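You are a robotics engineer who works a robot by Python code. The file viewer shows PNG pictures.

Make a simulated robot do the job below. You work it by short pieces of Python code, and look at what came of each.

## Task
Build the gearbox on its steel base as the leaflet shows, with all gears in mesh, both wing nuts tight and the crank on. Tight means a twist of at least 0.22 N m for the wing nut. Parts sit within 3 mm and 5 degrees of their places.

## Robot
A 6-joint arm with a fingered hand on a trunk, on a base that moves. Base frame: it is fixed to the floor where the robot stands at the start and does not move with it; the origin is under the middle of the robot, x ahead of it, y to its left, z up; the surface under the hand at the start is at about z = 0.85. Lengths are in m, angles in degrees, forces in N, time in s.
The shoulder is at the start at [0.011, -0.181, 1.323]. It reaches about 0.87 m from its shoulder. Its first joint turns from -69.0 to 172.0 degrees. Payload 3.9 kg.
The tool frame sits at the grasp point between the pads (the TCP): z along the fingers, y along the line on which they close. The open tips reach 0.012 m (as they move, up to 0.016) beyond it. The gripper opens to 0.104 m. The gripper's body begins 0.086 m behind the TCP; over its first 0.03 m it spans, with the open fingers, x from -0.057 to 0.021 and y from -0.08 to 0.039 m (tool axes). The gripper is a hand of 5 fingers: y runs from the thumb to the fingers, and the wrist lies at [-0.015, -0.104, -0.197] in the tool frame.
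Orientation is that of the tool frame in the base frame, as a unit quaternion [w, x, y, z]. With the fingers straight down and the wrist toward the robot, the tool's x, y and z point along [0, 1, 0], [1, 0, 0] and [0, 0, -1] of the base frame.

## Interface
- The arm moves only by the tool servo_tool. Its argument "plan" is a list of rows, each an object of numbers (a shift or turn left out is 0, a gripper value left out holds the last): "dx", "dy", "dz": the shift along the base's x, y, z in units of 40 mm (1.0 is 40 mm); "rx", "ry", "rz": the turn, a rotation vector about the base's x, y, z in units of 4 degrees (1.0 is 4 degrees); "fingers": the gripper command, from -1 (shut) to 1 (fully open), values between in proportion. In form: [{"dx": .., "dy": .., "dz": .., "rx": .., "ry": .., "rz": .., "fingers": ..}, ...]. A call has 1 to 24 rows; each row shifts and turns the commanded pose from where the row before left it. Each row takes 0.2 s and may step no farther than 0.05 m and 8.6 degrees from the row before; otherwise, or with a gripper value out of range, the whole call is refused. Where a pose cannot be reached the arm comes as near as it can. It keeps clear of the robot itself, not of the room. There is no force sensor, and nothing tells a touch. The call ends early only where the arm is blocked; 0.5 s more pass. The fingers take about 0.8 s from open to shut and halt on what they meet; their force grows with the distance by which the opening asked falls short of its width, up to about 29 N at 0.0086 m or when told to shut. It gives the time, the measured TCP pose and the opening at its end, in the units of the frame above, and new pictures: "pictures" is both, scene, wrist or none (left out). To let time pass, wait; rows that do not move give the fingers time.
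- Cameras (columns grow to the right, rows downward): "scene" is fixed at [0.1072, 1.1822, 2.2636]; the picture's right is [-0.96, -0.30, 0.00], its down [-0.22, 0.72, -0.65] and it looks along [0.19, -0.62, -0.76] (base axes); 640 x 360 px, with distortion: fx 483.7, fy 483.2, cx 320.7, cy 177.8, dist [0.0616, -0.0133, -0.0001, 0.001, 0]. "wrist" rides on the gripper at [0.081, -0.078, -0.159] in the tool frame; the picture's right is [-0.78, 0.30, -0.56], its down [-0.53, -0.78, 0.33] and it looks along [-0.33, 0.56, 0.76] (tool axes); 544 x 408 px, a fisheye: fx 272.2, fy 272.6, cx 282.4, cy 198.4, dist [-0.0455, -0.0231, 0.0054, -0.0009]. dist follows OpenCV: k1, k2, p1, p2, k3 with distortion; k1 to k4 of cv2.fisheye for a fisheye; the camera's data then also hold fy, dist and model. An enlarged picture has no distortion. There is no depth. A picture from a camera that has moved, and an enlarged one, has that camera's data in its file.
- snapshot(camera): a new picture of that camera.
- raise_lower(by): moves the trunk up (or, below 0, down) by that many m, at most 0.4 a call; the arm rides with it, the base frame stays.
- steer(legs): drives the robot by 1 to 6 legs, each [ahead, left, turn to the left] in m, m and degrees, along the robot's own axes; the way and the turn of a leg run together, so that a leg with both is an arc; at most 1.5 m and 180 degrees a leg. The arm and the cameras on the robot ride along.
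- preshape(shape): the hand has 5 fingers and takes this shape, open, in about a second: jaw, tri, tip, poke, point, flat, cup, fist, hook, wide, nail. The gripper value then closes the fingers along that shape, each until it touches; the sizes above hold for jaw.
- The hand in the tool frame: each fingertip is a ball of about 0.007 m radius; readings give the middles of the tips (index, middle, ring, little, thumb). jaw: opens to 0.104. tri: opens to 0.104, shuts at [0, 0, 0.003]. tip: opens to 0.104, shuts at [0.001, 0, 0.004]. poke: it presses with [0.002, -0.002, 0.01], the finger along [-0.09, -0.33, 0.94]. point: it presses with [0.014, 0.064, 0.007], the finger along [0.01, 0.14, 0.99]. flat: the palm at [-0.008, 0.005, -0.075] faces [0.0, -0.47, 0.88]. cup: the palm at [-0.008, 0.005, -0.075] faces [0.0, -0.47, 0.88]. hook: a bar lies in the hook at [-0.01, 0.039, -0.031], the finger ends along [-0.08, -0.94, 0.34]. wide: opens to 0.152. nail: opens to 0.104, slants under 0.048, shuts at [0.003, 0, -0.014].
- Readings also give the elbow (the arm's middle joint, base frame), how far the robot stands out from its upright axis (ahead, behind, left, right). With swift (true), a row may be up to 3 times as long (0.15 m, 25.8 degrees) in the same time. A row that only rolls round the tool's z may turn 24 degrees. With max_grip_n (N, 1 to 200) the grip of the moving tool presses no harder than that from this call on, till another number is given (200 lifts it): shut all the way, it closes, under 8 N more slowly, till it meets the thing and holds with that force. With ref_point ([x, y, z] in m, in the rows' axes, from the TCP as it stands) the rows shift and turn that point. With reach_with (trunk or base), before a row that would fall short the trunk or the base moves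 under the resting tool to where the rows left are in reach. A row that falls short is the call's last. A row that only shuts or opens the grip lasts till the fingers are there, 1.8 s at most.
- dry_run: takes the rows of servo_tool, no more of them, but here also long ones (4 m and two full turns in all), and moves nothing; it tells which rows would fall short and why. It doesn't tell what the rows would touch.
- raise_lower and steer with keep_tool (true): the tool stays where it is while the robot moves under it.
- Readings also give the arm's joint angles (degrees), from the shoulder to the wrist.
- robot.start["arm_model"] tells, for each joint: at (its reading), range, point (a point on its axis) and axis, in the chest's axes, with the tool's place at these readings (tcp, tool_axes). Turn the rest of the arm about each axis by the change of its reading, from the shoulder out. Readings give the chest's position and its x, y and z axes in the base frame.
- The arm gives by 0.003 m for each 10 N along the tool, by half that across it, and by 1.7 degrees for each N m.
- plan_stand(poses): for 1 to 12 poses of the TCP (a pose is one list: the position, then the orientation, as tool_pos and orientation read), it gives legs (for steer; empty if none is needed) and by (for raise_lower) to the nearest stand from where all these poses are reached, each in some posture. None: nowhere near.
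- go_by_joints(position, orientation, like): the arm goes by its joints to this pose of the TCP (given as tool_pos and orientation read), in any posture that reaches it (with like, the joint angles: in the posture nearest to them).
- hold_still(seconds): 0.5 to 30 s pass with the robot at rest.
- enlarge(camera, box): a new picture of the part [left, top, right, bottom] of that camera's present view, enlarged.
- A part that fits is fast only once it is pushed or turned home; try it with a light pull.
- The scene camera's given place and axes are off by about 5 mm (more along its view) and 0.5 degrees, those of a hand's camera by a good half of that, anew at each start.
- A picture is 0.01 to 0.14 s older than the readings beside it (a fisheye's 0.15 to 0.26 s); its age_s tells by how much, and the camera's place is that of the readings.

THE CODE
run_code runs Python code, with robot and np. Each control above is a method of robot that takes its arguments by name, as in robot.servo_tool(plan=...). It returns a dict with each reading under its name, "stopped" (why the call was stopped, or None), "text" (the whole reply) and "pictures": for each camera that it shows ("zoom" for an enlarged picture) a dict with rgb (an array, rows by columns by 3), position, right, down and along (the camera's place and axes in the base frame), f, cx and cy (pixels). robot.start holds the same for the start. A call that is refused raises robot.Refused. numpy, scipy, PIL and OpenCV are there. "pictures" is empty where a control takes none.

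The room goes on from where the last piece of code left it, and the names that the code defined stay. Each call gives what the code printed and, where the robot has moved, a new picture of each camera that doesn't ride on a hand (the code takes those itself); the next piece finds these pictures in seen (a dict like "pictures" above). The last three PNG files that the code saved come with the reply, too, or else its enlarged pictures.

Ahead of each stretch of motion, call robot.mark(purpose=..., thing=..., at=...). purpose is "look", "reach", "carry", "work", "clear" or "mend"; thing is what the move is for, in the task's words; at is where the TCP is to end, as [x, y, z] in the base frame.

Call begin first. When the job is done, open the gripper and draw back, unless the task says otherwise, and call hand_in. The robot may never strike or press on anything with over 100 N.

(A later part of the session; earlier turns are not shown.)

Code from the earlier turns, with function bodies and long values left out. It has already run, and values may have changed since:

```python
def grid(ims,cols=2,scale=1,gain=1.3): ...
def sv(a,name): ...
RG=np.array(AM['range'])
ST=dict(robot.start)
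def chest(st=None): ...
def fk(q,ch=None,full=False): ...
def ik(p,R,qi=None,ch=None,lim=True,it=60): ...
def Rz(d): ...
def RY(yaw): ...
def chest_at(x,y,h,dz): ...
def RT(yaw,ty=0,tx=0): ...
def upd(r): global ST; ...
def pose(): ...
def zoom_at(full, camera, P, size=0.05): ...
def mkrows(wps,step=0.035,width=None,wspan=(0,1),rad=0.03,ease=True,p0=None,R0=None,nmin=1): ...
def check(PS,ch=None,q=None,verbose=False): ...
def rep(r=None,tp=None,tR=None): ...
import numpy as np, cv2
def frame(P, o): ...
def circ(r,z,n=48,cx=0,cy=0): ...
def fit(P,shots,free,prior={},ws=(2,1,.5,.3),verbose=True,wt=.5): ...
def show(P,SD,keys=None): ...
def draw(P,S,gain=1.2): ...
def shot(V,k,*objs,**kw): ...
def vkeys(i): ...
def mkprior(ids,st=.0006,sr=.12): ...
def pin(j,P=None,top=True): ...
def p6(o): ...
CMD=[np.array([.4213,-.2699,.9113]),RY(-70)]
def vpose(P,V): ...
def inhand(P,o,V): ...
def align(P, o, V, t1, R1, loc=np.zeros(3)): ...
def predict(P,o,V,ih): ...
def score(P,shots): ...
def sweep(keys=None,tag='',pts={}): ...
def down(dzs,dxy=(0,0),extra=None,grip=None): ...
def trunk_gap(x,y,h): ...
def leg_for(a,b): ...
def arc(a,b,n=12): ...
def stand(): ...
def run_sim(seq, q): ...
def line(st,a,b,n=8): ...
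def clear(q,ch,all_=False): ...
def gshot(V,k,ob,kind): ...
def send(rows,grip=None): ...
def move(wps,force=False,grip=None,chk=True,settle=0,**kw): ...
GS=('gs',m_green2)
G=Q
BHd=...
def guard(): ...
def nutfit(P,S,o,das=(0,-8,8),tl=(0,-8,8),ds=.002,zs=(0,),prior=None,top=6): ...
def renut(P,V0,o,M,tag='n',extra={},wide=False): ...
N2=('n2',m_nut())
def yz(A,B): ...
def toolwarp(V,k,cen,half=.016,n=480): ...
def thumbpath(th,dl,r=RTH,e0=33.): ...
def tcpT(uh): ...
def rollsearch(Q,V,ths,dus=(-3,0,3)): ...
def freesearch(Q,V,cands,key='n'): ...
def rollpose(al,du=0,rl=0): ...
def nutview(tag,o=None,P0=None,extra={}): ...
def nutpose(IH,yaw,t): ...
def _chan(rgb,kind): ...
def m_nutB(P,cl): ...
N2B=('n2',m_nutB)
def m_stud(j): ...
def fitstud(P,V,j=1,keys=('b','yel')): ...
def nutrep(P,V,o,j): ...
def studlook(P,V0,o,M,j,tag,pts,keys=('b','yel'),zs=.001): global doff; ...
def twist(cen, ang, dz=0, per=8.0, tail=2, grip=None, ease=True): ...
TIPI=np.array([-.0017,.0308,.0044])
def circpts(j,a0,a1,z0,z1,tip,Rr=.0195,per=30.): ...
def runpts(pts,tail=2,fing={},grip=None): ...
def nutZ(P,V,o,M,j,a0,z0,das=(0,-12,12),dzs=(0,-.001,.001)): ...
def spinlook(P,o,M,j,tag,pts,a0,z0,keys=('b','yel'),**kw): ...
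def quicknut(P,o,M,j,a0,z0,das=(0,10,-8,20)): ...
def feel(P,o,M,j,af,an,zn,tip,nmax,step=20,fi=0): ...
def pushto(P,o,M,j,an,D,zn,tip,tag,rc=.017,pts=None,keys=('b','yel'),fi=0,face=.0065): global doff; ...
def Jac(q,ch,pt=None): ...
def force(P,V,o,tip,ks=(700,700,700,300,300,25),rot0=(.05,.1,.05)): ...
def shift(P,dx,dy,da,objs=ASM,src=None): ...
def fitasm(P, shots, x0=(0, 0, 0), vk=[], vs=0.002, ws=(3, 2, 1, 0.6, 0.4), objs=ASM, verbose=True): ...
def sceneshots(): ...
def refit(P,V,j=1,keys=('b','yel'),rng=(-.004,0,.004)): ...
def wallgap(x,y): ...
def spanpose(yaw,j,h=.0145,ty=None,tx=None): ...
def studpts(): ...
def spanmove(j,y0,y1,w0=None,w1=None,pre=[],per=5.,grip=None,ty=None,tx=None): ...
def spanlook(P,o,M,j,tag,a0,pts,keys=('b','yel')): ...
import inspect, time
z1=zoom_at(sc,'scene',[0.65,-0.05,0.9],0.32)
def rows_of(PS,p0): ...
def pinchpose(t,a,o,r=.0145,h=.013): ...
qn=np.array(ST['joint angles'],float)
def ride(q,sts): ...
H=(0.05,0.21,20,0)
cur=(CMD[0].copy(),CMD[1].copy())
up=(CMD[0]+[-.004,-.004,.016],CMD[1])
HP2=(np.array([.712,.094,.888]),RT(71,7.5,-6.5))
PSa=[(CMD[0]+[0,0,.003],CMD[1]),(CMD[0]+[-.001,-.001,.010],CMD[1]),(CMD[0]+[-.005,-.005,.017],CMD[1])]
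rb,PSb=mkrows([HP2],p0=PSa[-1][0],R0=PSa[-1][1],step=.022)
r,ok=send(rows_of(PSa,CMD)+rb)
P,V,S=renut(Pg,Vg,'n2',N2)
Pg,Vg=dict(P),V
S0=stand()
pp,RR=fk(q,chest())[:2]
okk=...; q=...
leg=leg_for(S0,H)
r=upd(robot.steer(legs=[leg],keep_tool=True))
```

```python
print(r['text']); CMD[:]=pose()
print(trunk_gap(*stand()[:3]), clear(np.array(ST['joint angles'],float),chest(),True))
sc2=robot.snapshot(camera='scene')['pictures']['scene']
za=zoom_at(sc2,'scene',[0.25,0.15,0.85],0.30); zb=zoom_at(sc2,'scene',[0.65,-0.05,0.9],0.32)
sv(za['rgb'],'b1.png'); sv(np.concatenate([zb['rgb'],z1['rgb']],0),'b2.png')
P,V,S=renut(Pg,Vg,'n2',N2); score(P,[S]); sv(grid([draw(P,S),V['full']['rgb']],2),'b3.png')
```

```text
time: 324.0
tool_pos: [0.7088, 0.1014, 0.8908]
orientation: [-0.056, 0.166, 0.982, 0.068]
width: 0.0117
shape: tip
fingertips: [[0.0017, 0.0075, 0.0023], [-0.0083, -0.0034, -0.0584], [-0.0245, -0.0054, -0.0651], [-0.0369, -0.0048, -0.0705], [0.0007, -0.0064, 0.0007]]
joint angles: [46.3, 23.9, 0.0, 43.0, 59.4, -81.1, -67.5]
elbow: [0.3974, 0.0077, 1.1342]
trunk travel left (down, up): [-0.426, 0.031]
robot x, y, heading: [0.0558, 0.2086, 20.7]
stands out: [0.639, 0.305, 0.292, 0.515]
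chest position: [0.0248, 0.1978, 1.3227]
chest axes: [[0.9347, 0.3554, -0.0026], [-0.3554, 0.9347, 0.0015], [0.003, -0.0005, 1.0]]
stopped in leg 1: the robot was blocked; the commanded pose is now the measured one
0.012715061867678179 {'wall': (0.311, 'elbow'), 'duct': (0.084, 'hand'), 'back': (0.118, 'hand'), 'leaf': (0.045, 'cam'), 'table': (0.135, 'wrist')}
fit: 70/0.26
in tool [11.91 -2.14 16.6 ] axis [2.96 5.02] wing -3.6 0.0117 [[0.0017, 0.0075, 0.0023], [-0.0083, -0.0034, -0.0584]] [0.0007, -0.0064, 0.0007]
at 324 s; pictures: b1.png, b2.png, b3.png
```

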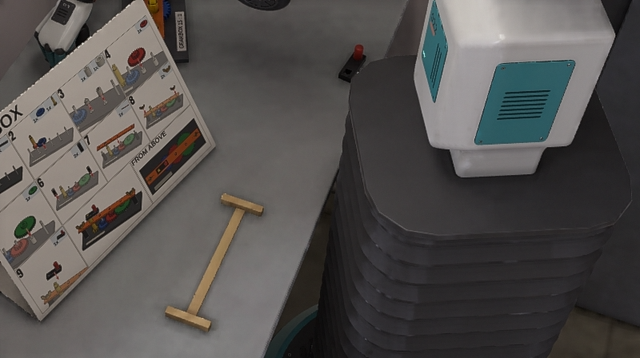

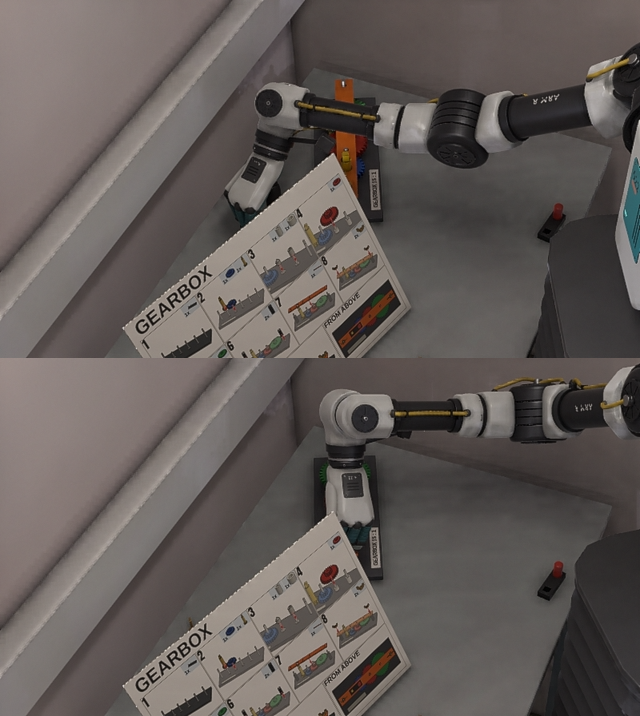

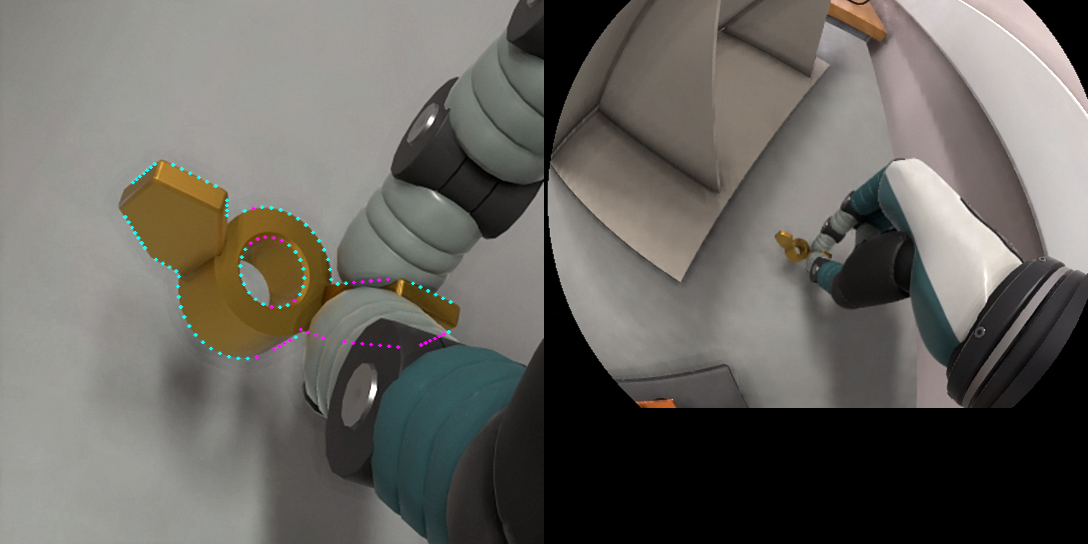

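```python
Pg,Vg=dict(P),V; IH2=inhand(P,'n2',V); guard()
ch=chest(); qn=np.array(ST['joint angles'],float); S0=stand()
for yaw in (20,15,10,5,0,-10):
    p,R=nutpose(IH2,yaw,pin(6)+[0,0,.006]); q,e=ik(p,R,np.array([0,40,0,70,40,-70,-10.]),ch)
    s=''
    for a in (0,90,180,270):
        pc=np.r_[pin(6)[:2]+.02*np.array([np.cos(np.radians(a)),np.sin(np.radians(a))]),.931]-RY(yaw)@TIPI; q2,e2=ik(pc,RY(yaw),q,ch); s+=' %.3f %s q6 %d'%(e2,clear(q2,ch),q2[5])
    print(yaw,np.round(q),round(e,4),clear(q,ch),'\n     ',s)
print({k:round(v,4) for k,v in G.items() if k.split('.')[0] in('bq','gs','B') or k[0] in 'sh' and len(k)==2})
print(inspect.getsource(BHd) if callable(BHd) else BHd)
```

```text
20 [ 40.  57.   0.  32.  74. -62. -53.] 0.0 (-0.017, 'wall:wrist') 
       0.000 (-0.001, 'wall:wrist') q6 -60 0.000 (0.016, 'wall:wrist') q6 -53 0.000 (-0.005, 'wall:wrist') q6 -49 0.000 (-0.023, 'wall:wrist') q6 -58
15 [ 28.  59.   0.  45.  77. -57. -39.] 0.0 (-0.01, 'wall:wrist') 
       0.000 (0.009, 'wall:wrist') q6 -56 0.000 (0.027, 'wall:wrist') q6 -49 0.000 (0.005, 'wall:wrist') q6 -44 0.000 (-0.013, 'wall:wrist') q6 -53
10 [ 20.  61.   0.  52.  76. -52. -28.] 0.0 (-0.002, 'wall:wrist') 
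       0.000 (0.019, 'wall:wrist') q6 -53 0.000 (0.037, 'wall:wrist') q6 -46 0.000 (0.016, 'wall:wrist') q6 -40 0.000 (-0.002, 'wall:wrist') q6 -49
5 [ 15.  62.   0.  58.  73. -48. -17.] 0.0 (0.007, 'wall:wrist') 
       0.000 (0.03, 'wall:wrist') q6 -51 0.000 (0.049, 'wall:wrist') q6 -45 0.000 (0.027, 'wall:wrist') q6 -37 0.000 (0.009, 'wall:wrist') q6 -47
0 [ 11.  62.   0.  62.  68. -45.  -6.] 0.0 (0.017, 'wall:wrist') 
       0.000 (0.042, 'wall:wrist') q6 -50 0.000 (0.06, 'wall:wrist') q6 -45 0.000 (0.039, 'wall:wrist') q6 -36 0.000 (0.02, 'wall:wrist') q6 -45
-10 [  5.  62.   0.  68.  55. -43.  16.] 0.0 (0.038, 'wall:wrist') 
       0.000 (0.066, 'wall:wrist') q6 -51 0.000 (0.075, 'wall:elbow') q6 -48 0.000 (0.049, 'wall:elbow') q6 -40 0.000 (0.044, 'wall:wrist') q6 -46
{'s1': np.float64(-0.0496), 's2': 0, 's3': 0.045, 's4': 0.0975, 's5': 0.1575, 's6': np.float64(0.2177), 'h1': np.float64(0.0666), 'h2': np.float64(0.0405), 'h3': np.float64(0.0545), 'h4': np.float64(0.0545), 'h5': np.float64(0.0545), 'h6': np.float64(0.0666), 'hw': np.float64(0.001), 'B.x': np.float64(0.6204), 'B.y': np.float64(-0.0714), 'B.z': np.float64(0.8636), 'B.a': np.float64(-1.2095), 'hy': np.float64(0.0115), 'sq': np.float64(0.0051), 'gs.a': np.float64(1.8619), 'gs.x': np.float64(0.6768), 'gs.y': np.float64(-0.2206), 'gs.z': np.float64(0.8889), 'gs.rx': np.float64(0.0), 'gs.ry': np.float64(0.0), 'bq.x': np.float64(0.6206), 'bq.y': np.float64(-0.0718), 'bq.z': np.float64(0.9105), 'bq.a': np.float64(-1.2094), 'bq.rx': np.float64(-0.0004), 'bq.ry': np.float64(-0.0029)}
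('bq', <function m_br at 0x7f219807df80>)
at 324 s; pictures: none, as the robot has not moved
```

```python
doff=np.array([-.001,.002,.001])
p6t,R6=nutpose(IH2,-6,pin(6)+[0,0,.007]); print(p6t)
wps=[(np.array([.70,.03,.972]),RT(55,4,-4)),(np.array([.69,-.14,.975]),RT(20,2,0)),(p6t-doff+[0,.01,.012],R6),(p6t-doff,R6)]
r=move(wps,step=.035,settle=2,rad=.04)
print(ST['joint angles'])
def studpts6(): return {'b':(np.r_[pin(6)[:2],.917],.04),'b5':(np.r_[pin(5)[:2],.917],.04),'st':(pin(6)-[0,0,.005],.016),'gs':(np.r_[pin(5)[:2],.90],.06)}
V=nutview('n2s6',extra=studpts6()); P=dict(Pg)
for i in range(3): P['v%s.%d'%(V['id'],i)]=float((CMD[0]+doff-V['pose'][0])[i])
print(V['z'].keys())
predict(P,'n2',V,IH2)
sv(grid([V['full']['rgb'],draw(P,shot(V,'n',N2)),draw(P,shot(V,'b',BHd)),draw(P,shot(V,'b5',BHd)),draw(P,shot(V,'st',m_stud(6))),draw(P,gshot(V,'gs',GS,'green'))],3),'s6a.png')
```

```text
[ 0.6977 -0.2904  0.9542]
check: err 0.0000 margin 33 maxstep 11 (0.028, 'wall:wrist') [  8.  62.   0.  65.  60. -44.   6.]
t=327.5 p=[ 0.6998 -0.2938  0.9551] yaw=-6.01 z_axis=[ 0.0971  0.0444 -0.9943] w=0.0108 err_mm=[ 1.1 -1.4  1.9] err_deg=[ 0.12 -0.27 -0.01]
[5.7, 63.3, 0.0, 67.3, 59.8, -42.9, 9.1]
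dict_keys(['n', 'b', 'b5', 'st', 'gs'])
at 328 s; pictures: scene, s6a.png
```

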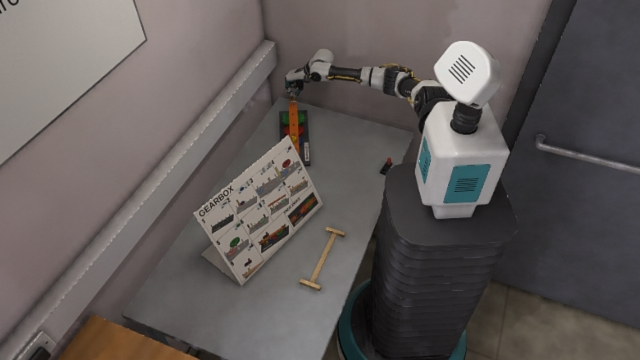

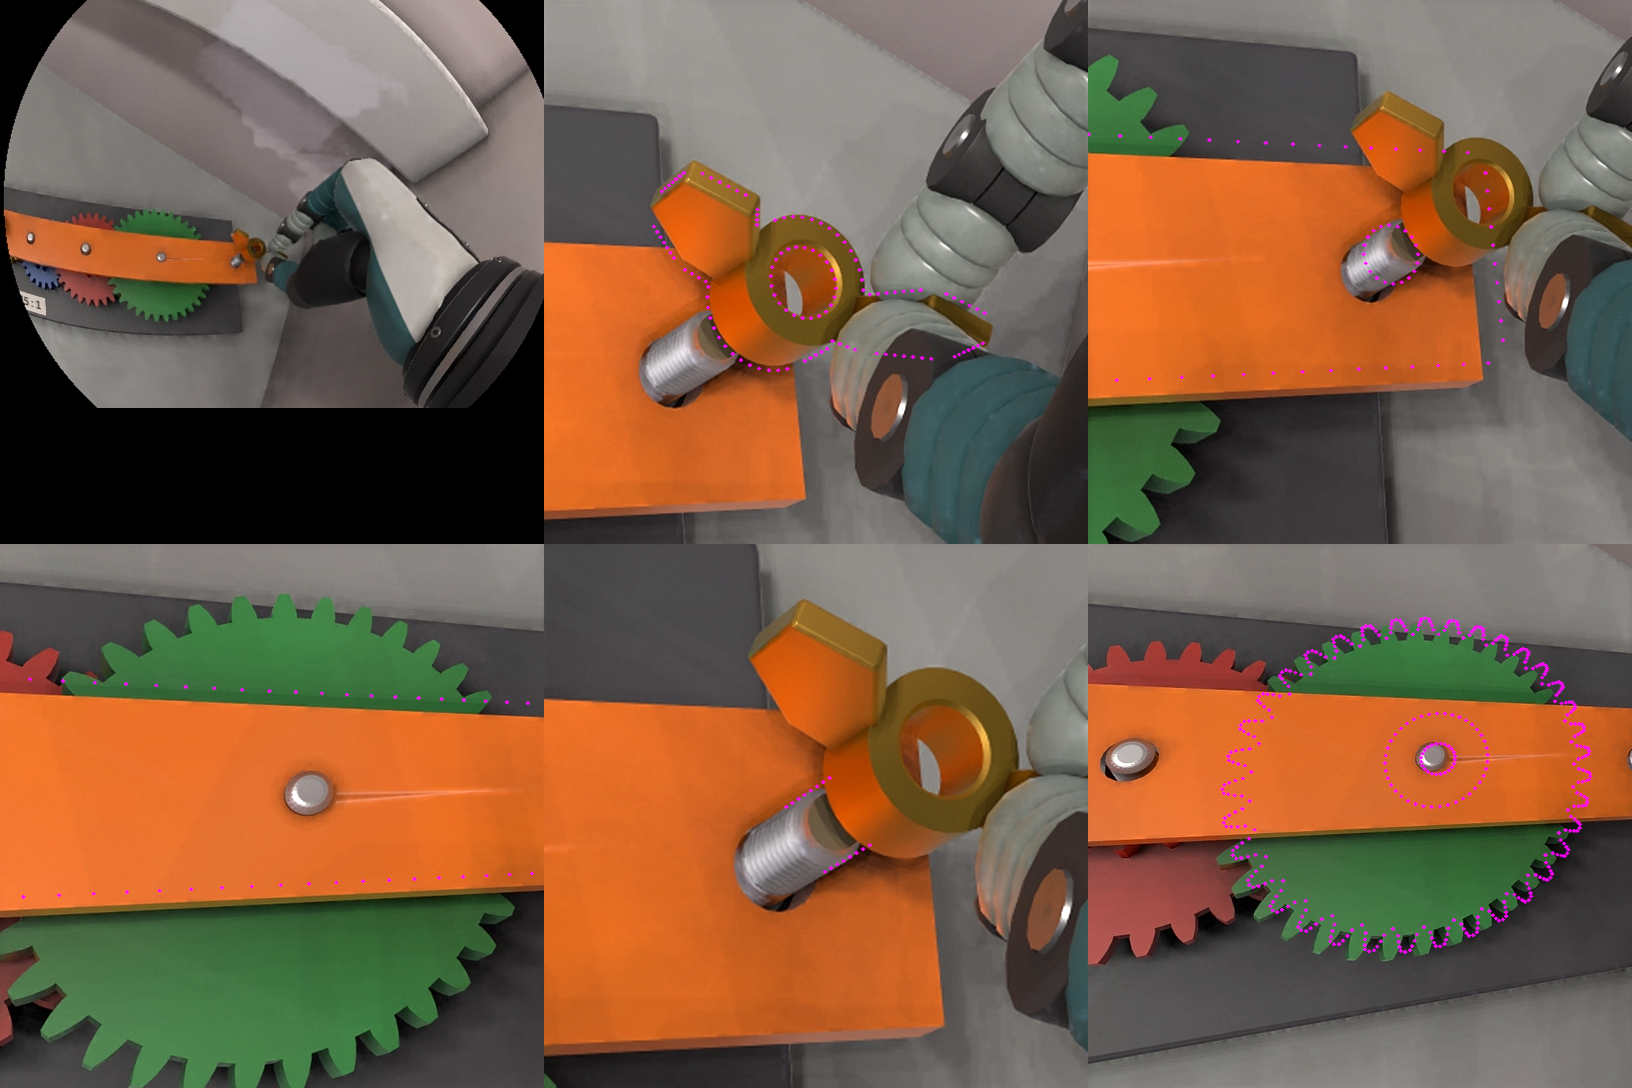

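```python
def fit6(P,V,multi=True):
    sh=[shot(V,k,BHd) for k in ('b','b5') if k in V['z']]+([gshot(V,'gs',GS,'green')] if 'gs' in V['z'] else [])
    best=[]; vk=vkeys(V['id']); v0=[P.get(k,0) for k in vk]
    for dx,dy in ([(0,0),(1,0),(-1,0),(0,1),(0,-1),(1,1),(-1,-1),(1,-1),(-1,1)] if multi else [(0,0)]):
        Q=dict(P); Q[vk[0]]=v0[0]+dx*.003; Q[vk[1]]=v0[1]+dy*.003
        pr=mkprior([V['id']],.003,.15); pr={k:((Q.get(k,0),v[1]) if k.startswith('v') else v) for k,v in pr.items()}
        pr.update({'bq.x':(G['bq.x'],.0003),'bq.y':(G['bq.y'],.0003),'gs.a':(G['gs.a'],.02)})
        try: Q,SD=fit(Q,sh,vk+['bq.x','bq.y','gs.a'],pr,ws=(3,2,1.2,.7,.4),verbose=False); best.append((score(Q,sh),Q,SD))
        except Exception as e: print(e)
    best.sort(key=lambda b:-b[0]); s,Q,SD=best[0]; score(Q,sh); print([int(b[0]) for b in best[:5]]); show(Q,SD); print('true-cmd',(vpose(Q,V)[0]-CMD[0])*1e3); return Q,sh
P,sh=fit6(P,V)
predict(P,'n2',V,IH2); S=shot(V,'n',N2B); P=nutfit(P,[S],'n2',das=(0,-5,5),tl=(0,-6,6),ds=.001); nutrep(P,V,'n2',6); score(P,[S])
sv(grid([draw(P,S),draw(P,shot(V,'st',m_stud(6)))]+[draw(P,s) for s in sh],3),'s6b.png')
```

```text
[279, 277, 276, 275, 84]
v115.0=2.27(0.19) v115.1=-0.16(0.15) v115.2=1.34(0.34) v115.3=-0.01(0.14) v115.4=0.01(0.14) v115.5=0.13(0.10) bq.x=620.18(0.11) bq.y=-71.96(0.15) gs.a=106.28(0.11)
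true-cmd [ 1.3113 -0.088   3.7331]
fit: 46/0.21
scores [np.int64(45), np.int64(42), np.int64(42), np.int64(42), np.int64(42), np.int64(41)] 38
n2.x=701.52(0.67) n2.y=-279.88(0.68) n2.z=940.48(1.28) n2.a=84.98(0.75) n2.rx=0.26(1.21) n2.ry=-2.07(0.64)
in tool [11.83 -1.35 17.05] axis [2.57 3.14] wing -1.0 | vs stud top [ 3.16 -2.21  9.37] tilt [-2.06 -0.26] dir 85.0
at 328 s; pictures: s6b.png
```

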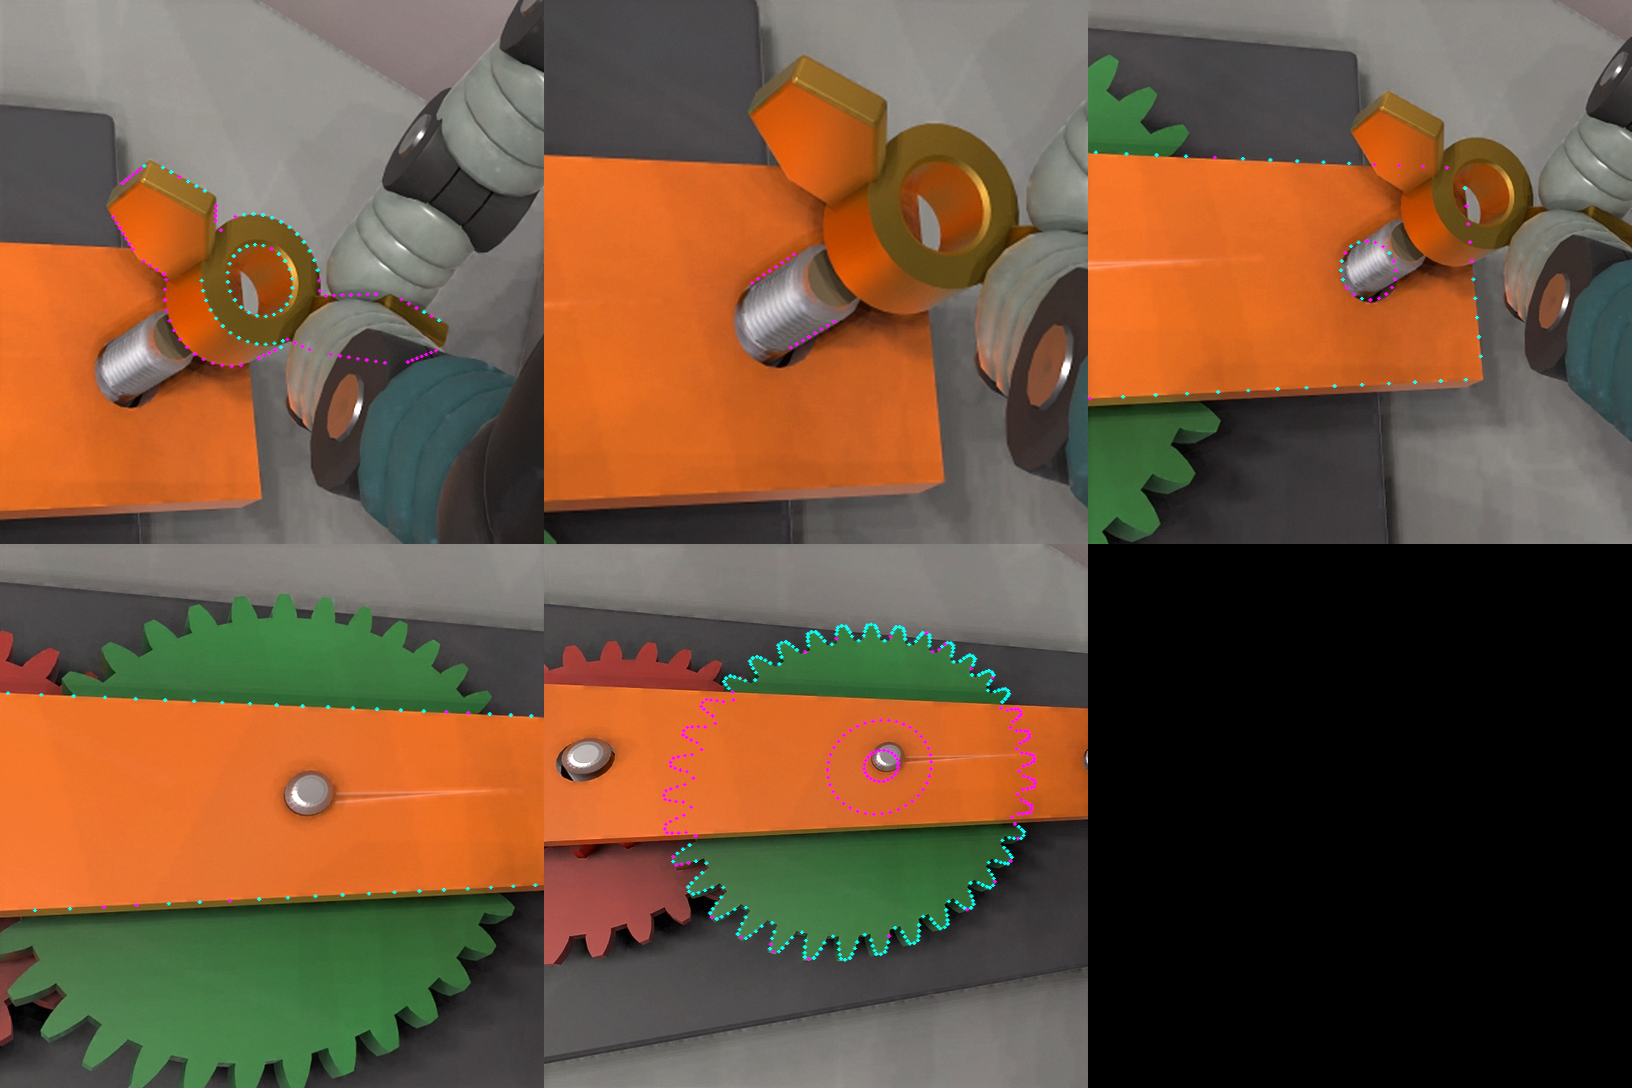

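```python
def nutfit2(P,V,o,Ms,zs=.001):
    Ss=[shot(V,'n',M) for M in Ms]
    Q,SD=fit(dict(P),Ss,p6(o),{o+'.z':(P[o+'.z'],zs)},ws=(1.5,1,.6,.4,.3)); show(Q,SD); score(Q,Ss); return Q,Ss
P,Ss=nutfit2(P,V,'n2',[N2,N2B]); nutrep(P,V,'n2',6)
def overlay(P,V,k,ptsw,col=(255,0,255),sc=2):
    # draw world points in view V with its fitted pose correction
    pic=V['z'][k]; tp,R=vpose(P,V); tp0,R0=V['pose']
    X=(np.array(ptsw)-tp)@R@R0.T+tp0
    return X
S=shot(V,'st',('B',lambda P,cl:[dict(name='t',g=circ(P['rpin']-.0007,P['h6'],24),kind='org',pol=-1,thr=6,) if False else dict(name='t',g=(circ(P['rpin']-.0007,P['h6'],24)[0]+[P['s6'],0,0],circ(P['rpin']-.0007,P['h6'],24)[1]),kind='org',pol=-1,thr=6)]))
sv(grid([draw(P,Ss[0]),draw(P,Ss[1]),draw(P,S)],3),'s6c.png')
```

```text
fit: 63/0.32 46/0.29
n2.x=701.47(0.28) n2.y=-279.91(0.29) n2.z=940.54(0.57) n2.a=84.76(0.36) n2.rx=-0.14(0.57) n2.ry=-1.94(0.37)
in tool [11.79 -1.39 16.98] axis [2.98 3.22] wing -0.8 | vs stud top [ 3.11 -2.25  9.43] tilt [-1.94  0.14] dir 84.8
at 328 s; pictures: s6c.png
```

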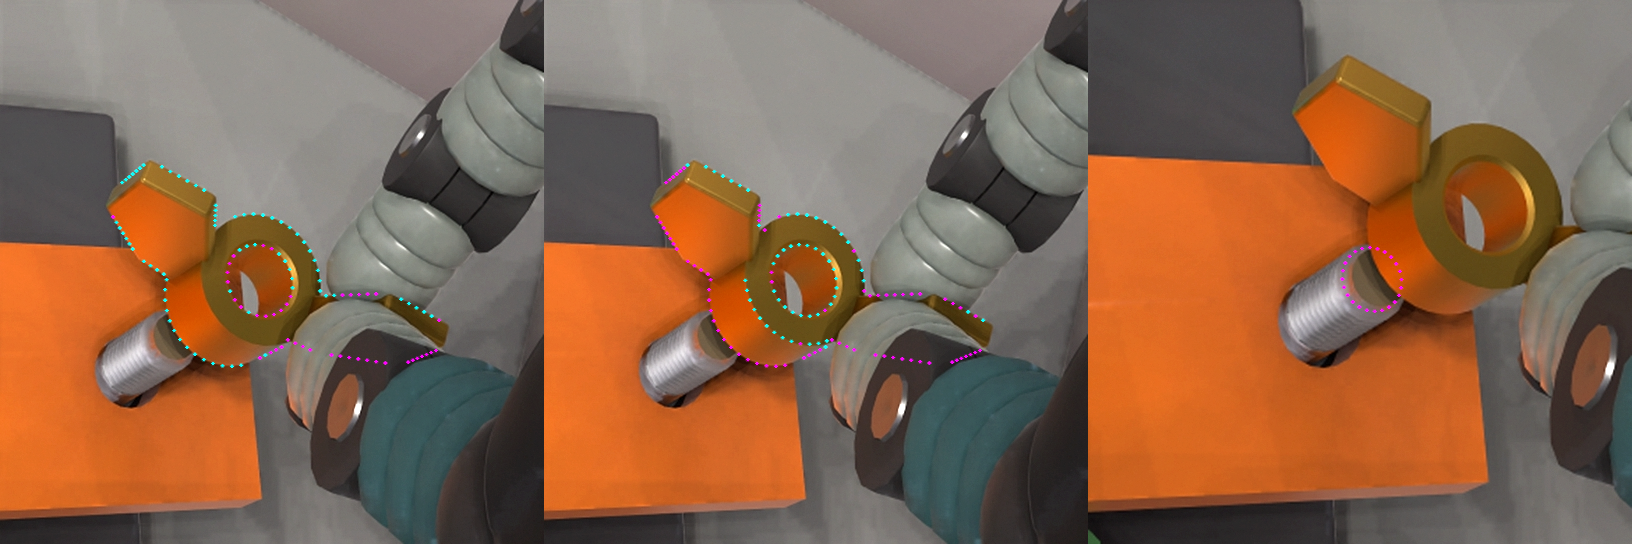

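```python
Pg,Vg=dict(P),V; doff=vpose(P,V)[0]-CMD[0]
t,Rn=frame(P,'n2'); p1,R1=align(P,'n2',V,pin(6)+[0,0,.003],Rz(np.degrees(P['n2.a'])))
r=move([(p1,R1)],step=.004,settle=2)
def look6(P0,V0,tag):
    ih=inhand(P0,'n2',V0); V=nutview(tag,extra=studpts6()); P=dict(P0)
    for i in range(3): P['v%s.%d'%(V['id'],i)]=float((CMD[0]+doff-V['pose'][0])[i])
    P,sh=fit6(P,V,multi=False); predict(P,'n2',V,ih); P,Ss=nutfit2(P,V,'n2',[N2,N2B]); nutrep(P,V,'n2',6); print(ST['fingertips'][0],ST['fingertips'][4],ST['width'])
    sv(grid([draw(P,Ss[0]),draw(P,Ss[1]),Ss[0]['p']['rgb']]+[draw(P,s) for s in sh],3,gain=1.1),'s6_%d.png'%V['id']); return P,V
P,V=look6(Pg,Vg,'n2s6b')
```

```text
check: err 0.0000 margin 62 maxstep 2 (0.028, 'wall:wrist') [  9.  61.   0.  64.  59. -46.   6.]
t=328.8 p=[ 0.698  -0.2897  0.9477] yaw=-6.09 z_axis=[ 0.0632  0.0433 -0.9971] w=0.0108 err_mm=[1.8 0.5 0.9] err_deg=[-0.07 -0.25 -0.05]
[279]
v116.0=1.16(0.18) v116.1=-1.45(0.13) v116.2=0.71(0.34) v116.3=-0.01(0.14) v116.4=0.01(0.14) v116.5=-0.05(0.09) bq.x=620.24(0.11) bq.y=-71.89(0.16) gs.a=106.52(0.10)
true-cmd [ 2.2173 -0.0229  2.6308]
fit: 69/0.34 49/0.33
n2.x=699.28(0.26) n2.y=-277.61(0.29) n2.z=932.93(0.58) n2.a=84.62(0.32) n2.rx=0.05(0.53) n2.ry=0.21(0.36)
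in tool [11.77 -1.35 17.06] axis [2.95 3.27] wing -0.8 | vs stud top [0.91 0.05 1.82] tilt [ 0.21 -0.05] dir 84.6
[0.0017, 0.0075, 0.0023] [0.0007, -0.0064, 0.0007] 0.0108
at 329 s; pictures: scene, s6_116.png
```

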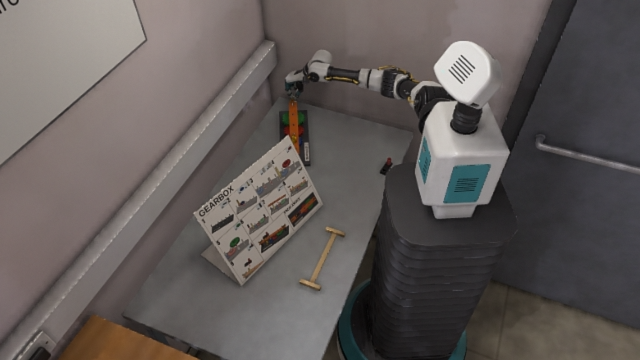

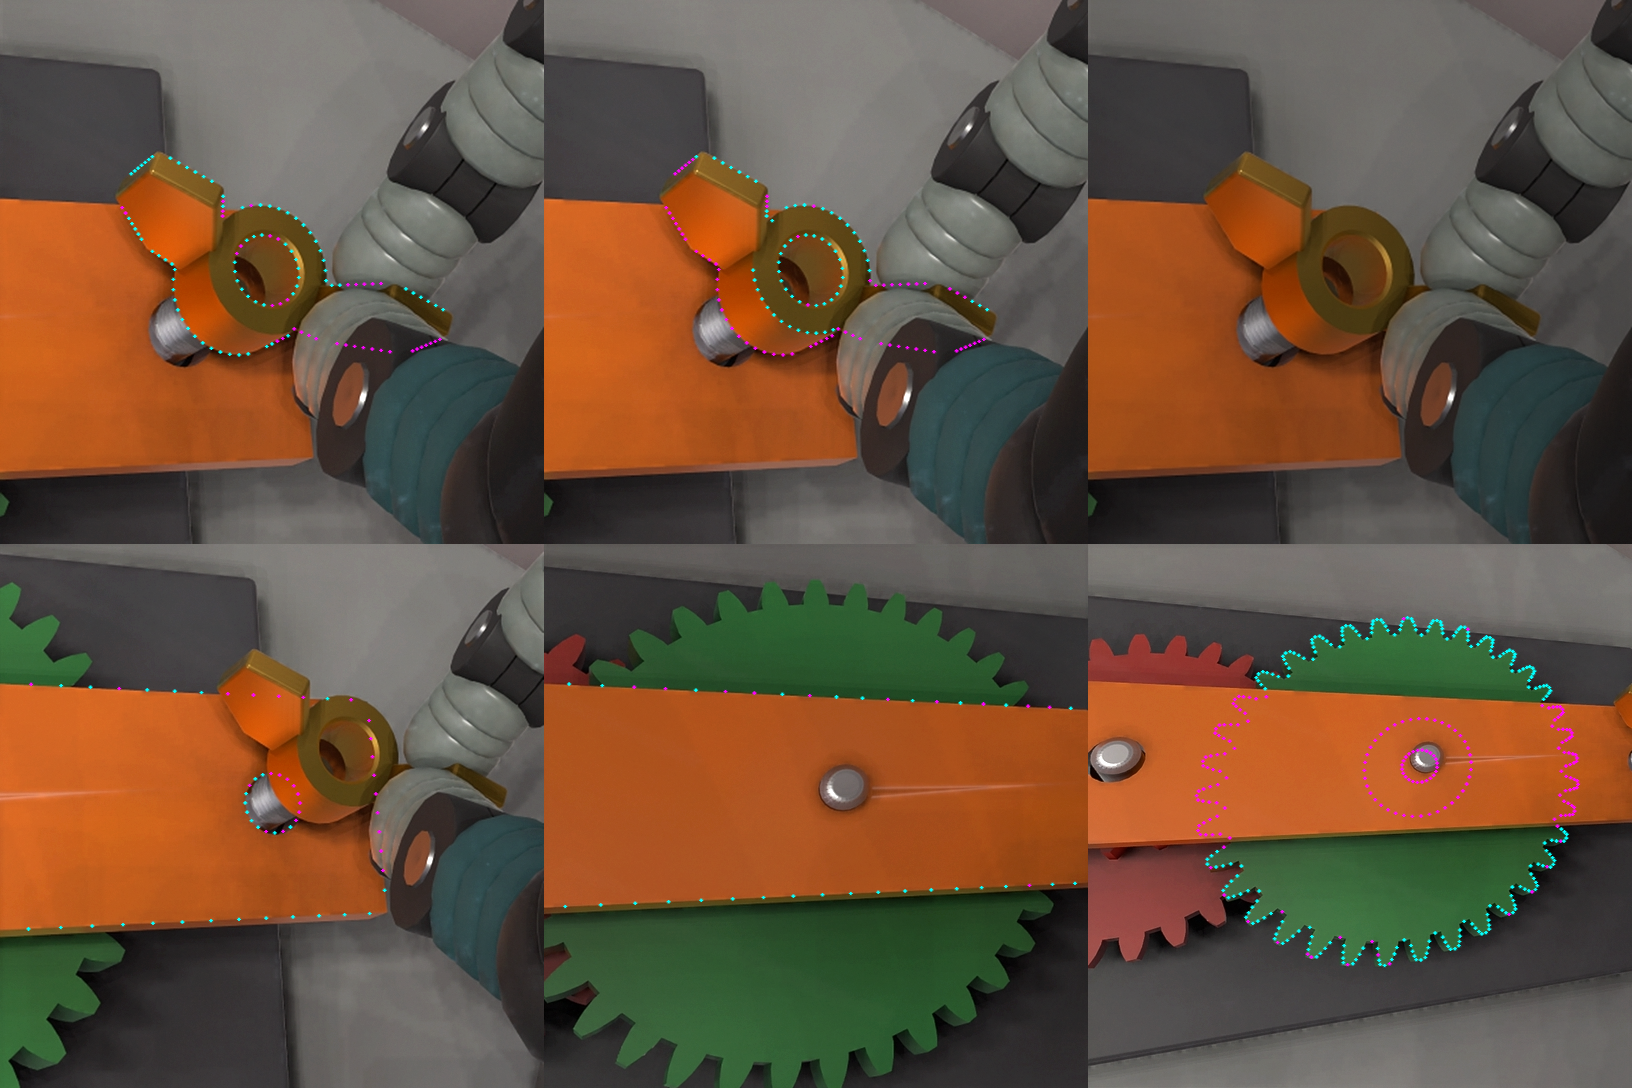

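```python
Pg,Vg=dict(P),V; doff=vpose(P,V)[0]-CMD[0]
r=down([0,-.001,-.0015,-.0015,-.002],dxy=(-.0010,-.0001),extra=[{'dz':0}]*2)
P,V=look6(Pg,Vg,'n2s6c')
```

```text
t=330.4 p=[ 0.6964 -0.2915  0.9414] yaw=-6.09 z_axis=[ 0.0632  0.0433 -0.9971] w=0.0099 err_mm=[ 1.2 -1.2  0.6] err_deg=[-0.07 -0.25 -0.05]
[294]
v117.0=0.96(0.18) v117.1=0.16(0.12) v117.2=1.32(0.32) v117.3=-0.02(0.14) v117.4=0.01(0.14) v117.5=0.00(0.09) bq.x=620.24(0.11) bq.y=-71.88(0.16) gs.a=106.55(0.11)
true-cmd [ 1.7672 -0.9759  2.7975]
fit: 62/0.24 37/0.34
n2.x=698.31(0.26) n2.y=-278.48(0.30) n2.z=927.10(0.61) n2.a=83.85(0.38) n2.rx=0.76(0.61) n2.ry=-0.35(0.42)
in tool [12.02 -0.89 17.07] axis [2.12 2.85] wing 0.1 | vs stud top [-0.05 -0.82 -4.01] tilt [-0.35 -0.76] dir 83.9
[0.0017, 0.0075, 0.0023] [0.0007, -0.0064, 0.0007] 0.0099
at 330 s; pictures: scene, s6_117.png
```

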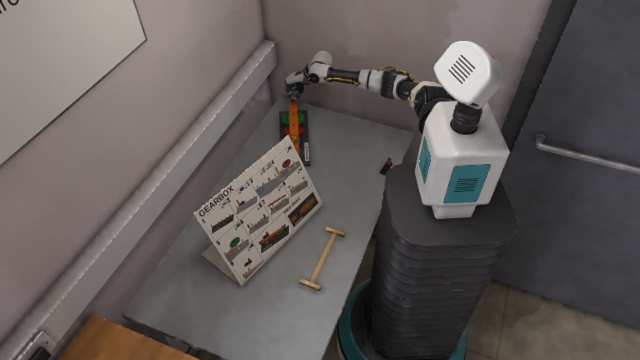

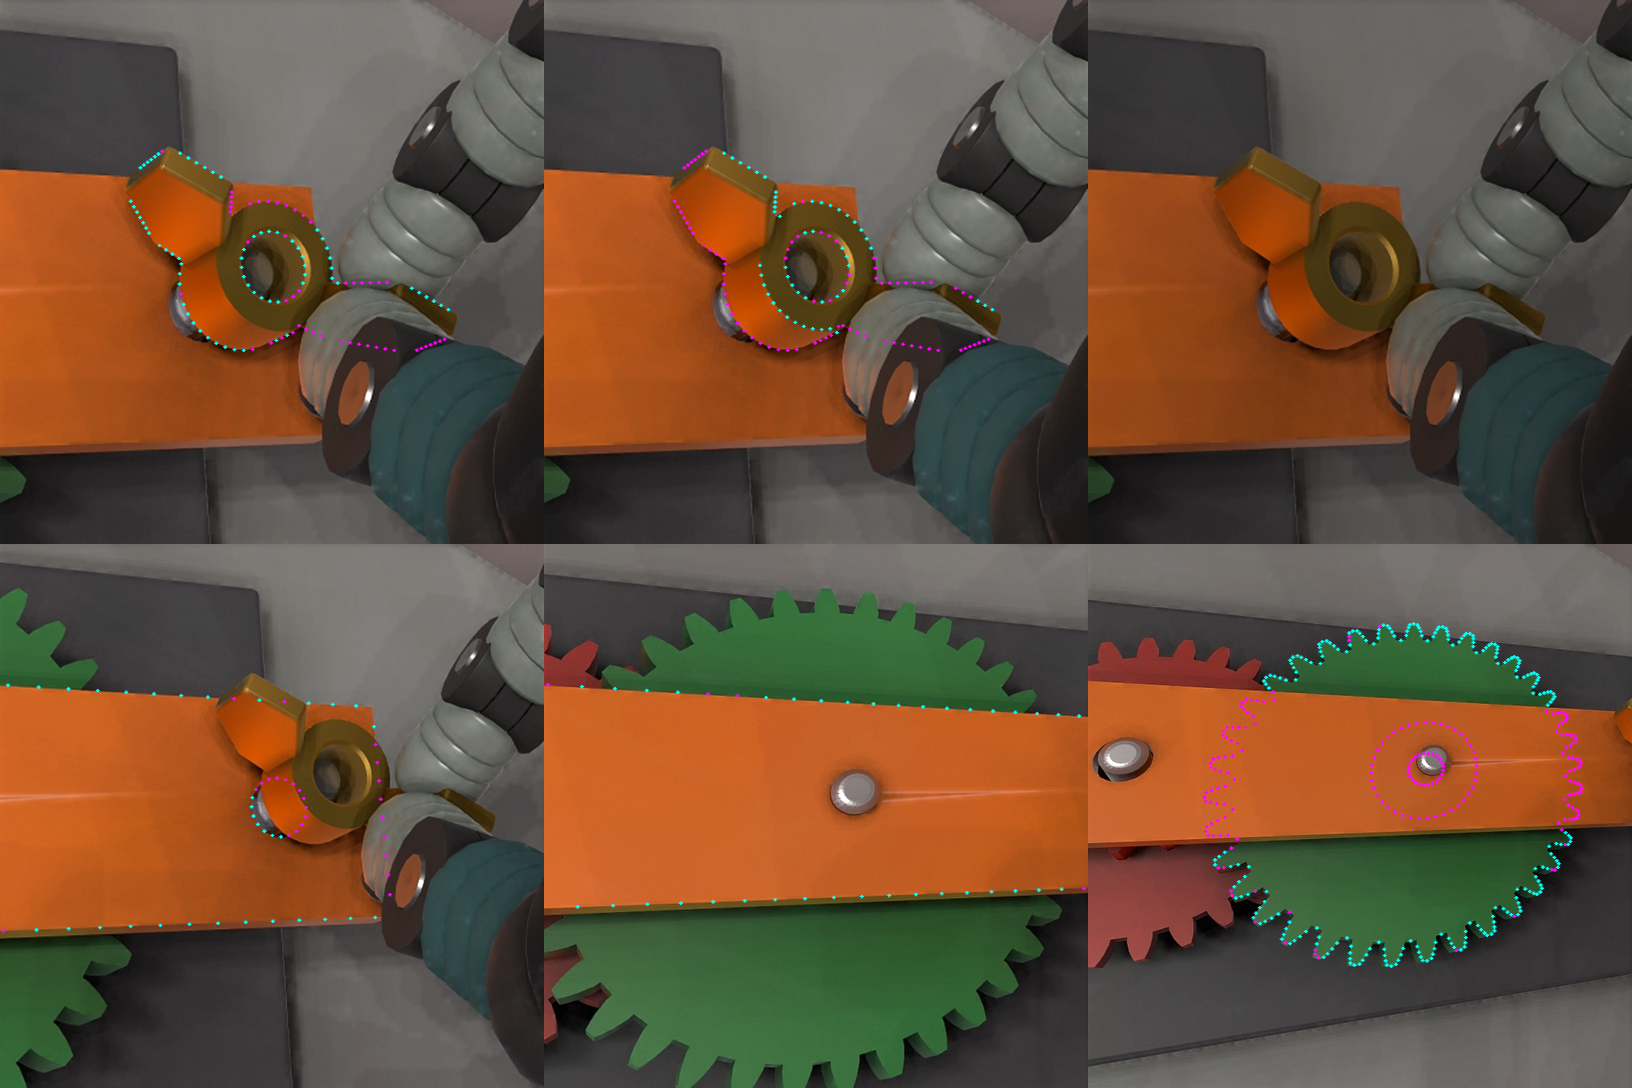

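```python
Pg,Vg=dict(P),V; doff=vpose(P,V)[0]-CMD[0]
r=down([-.0015,-.0015,-.0013,-.001],dxy=(0,.0006),extra=[{'dz':0}]*2)
P,V=look6(Pg,Vg,'n2s6d')
```

```text
t=331.8 p=[ 0.6963 -0.2898  0.9391] yaw=-6.09 z_axis=[ 0.0632  0.0433 -0.9971] w=0.01 err_mm=[ 1.1 -0.1  3.6] err_deg=[-0.07 -0.25 -0.05]
[290]
v118.0=0.88(0.17) v118.1=-0.65(0.11) v118.2=1.74(0.33) v118.3=-0.02(0.14) v118.4=0.01(0.14) v118.5=0.00(0.09) bq.x=620.25(0.12) bq.y=-71.86(0.21) gs.a=106.53(0.11)
true-cmd [ 1.7094 -0.3715  3.6665]
fit: 62/0.35 41/0.30
n2.x=698.56(0.25) n2.y=-277.88(0.30) n2.z=922.79(0.60) n2.a=83.85(0.35) n2.rx=0.29(0.58) n2.ry=-0.24(0.39)
in tool [11.42 -0.56 16.97] axis [2.7  3.02] wing 0.1 | vs stud top [ 0.2  -0.22 -8.32] tilt [-0.24 -0.29] dir 83.8
[0.0017, 0.0075, 0.0023] [0.0007, -0.0064, 0.0007] 0.01
at 332 s; pictures: scene, s6_118.png
```

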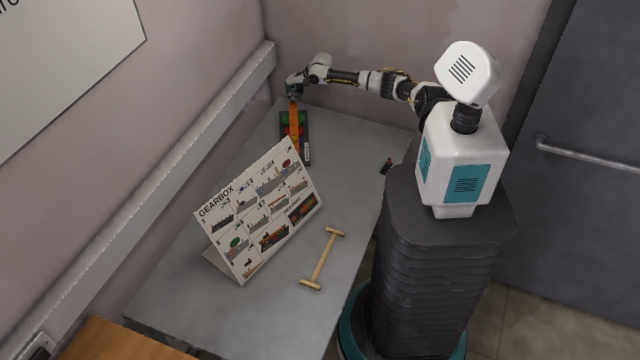

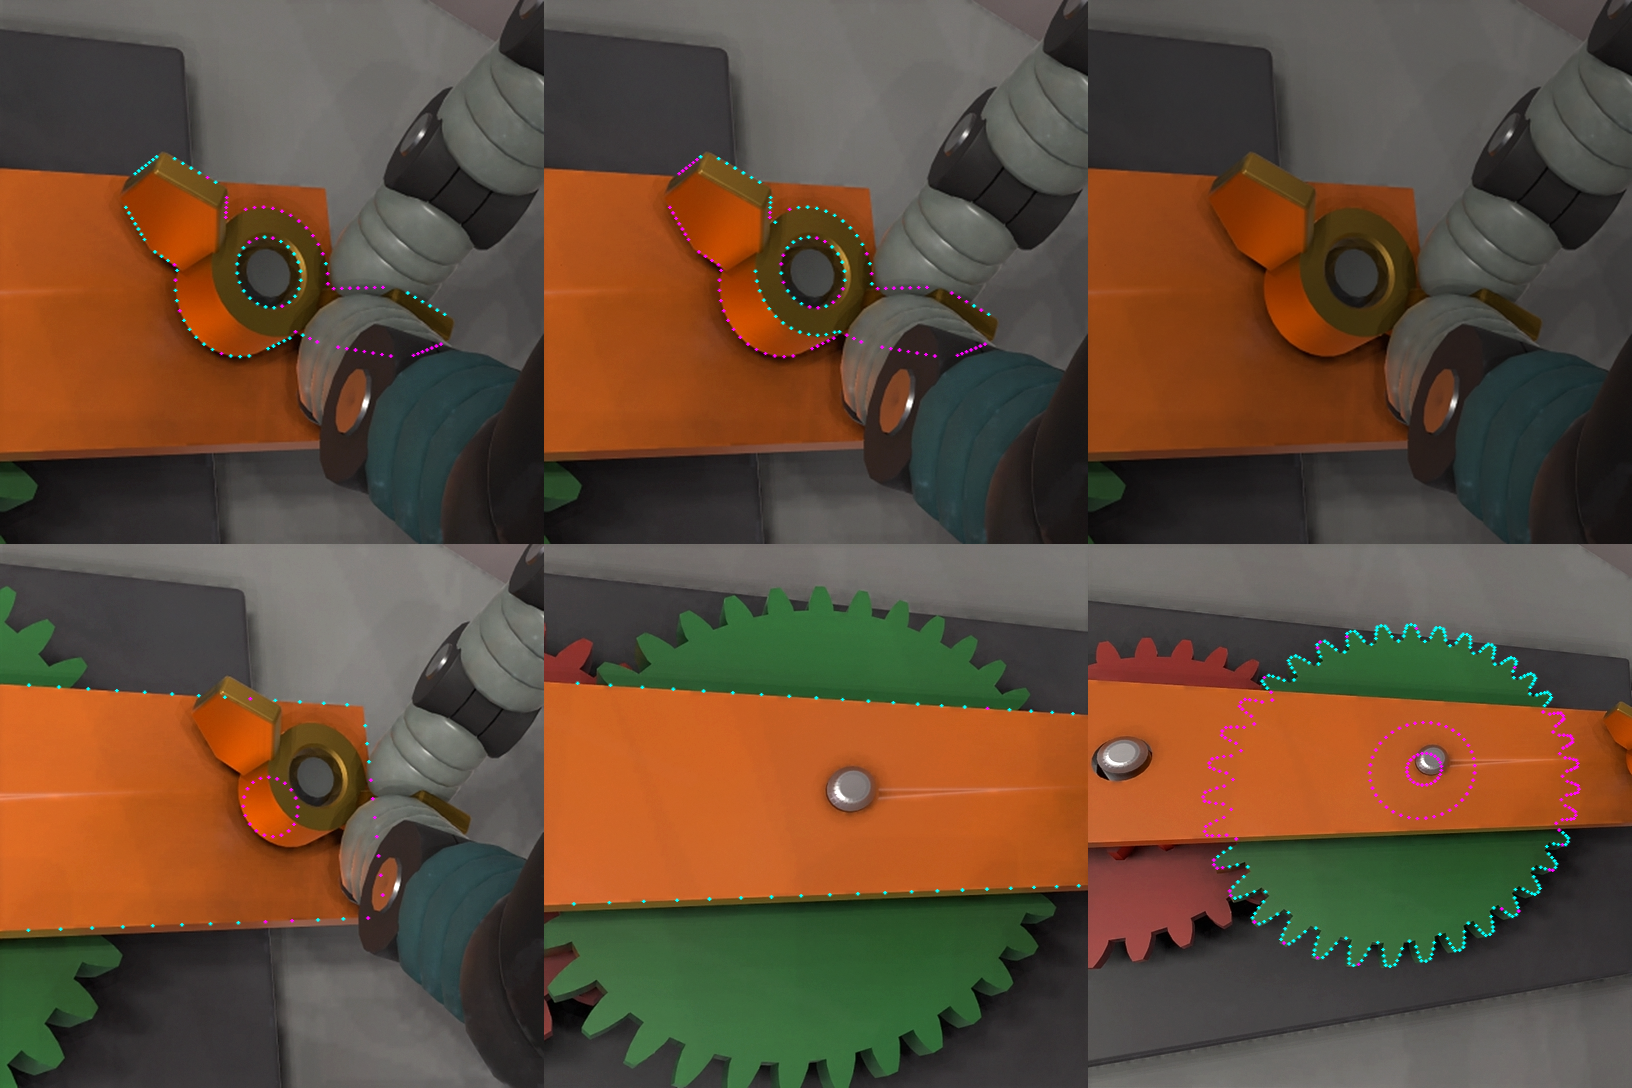

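```python
Pg,Vg=dict(P),V
doff=np.array([.0017,-.0006,.0027]); zn=pin(6)[2]-.0086; an0=263.8
cp_=circpts(6,300,300-1080-14,zn+.014,zn+.014-.00375,TIPI,Rr=.018,per=30)
print(len(cp_),(cp_[0]-CMD[0])*1e3)
pts=[CMD[0].copy(),CMD[0]+(cp_[0]-CMD[0])*.35,CMD[0]+(cp_[0]-CMD[0])*.8]+cp_
robot.mark(purpose='work',thing='wing nut 2',at=[float(x) for x in pts[-1]])
r=runpts(pts,tail=2,fing={0:.026,1:.05},grip=200)
print(ST['fingertips'],ST['width'])
af=300-1094; an=af-22
def spin6(P0,tag,a0,z0,das=(0,-12,12,-24,24),dzs=(0,-.001,.001)):
    pts=studpts6(); pts['n']=(np.r_[pin(6)[:2],z0+.01],.03); V=sweep(tag=tag,pts=pts); Q=dict(P0)
    for i in range(3): Q['v%s.%d'%(V['id'],i)]=float((CMD[0]+doff-V['pose'][0])[i])
    Q,sh=fit6(Q,V,multi=False); Q,S=nutZ(Q,V,'n2',N2B,6,a0,z0,das=das,dzs=dzs); print(ST['fingertips'][0],ST['fingertips'][4],ST['width'])
    sv(grid([draw(Q,S),S['p']['rgb'],V['full']['rgb']]+[draw(Q,s) for s in sh],3,gain=1.1),'a%d.png'%V['id']); return Q,V
P,V=spin6(Pg,'n2spin1',an,zn-.00375)
```

```text
38 [-20.1785   1.8314   1.1589]
check: err 0.0000 margin 44 maxstep 6 (0.027, 'wall:wrist') [ -3.  66.   0.  71.  62. -39.  14.]
t=342.4 p=[ 0.671  -0.2901  0.9333] yaw=-5.92 z_axis=[ 0.0618  0.0449 -0.9971] w=0.0522 err_mm=[ 0.  -0.5  0.4] err_deg=[ 0.01 -0.18  0.12]
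[[-0.0001, 0.033, 0.0039], [-0.0079, -0.0035, -0.0475], [-0.0246, -0.007, -0.055], [-0.0364, -0.009, -0.063], [0.0003, -0.0337, 0.0036]] 0.0522
[287]
v119.0=0.25(0.15) v119.1=-0.24(0.10) v119.2=0.99(0.31) v119.3=-0.02(0.13) v119.4=0.02(0.13) v119.5=-0.03(0.08) bq.x=620.19(0.11) bq.y=-71.96(0.17) gs.a=106.47(0.10)
true-cmd [ 1.7105 -0.6852  2.1108]
[31, 30, 28, 28] nut vs stud top [ -0.13  -0.2  -11.85] dir -816.3
[-0.0001, 0.033, 0.0039] [0.0003, -0.0337, 0.0036] 0.0522
at 343 s; pictures: scene, a119.png
```

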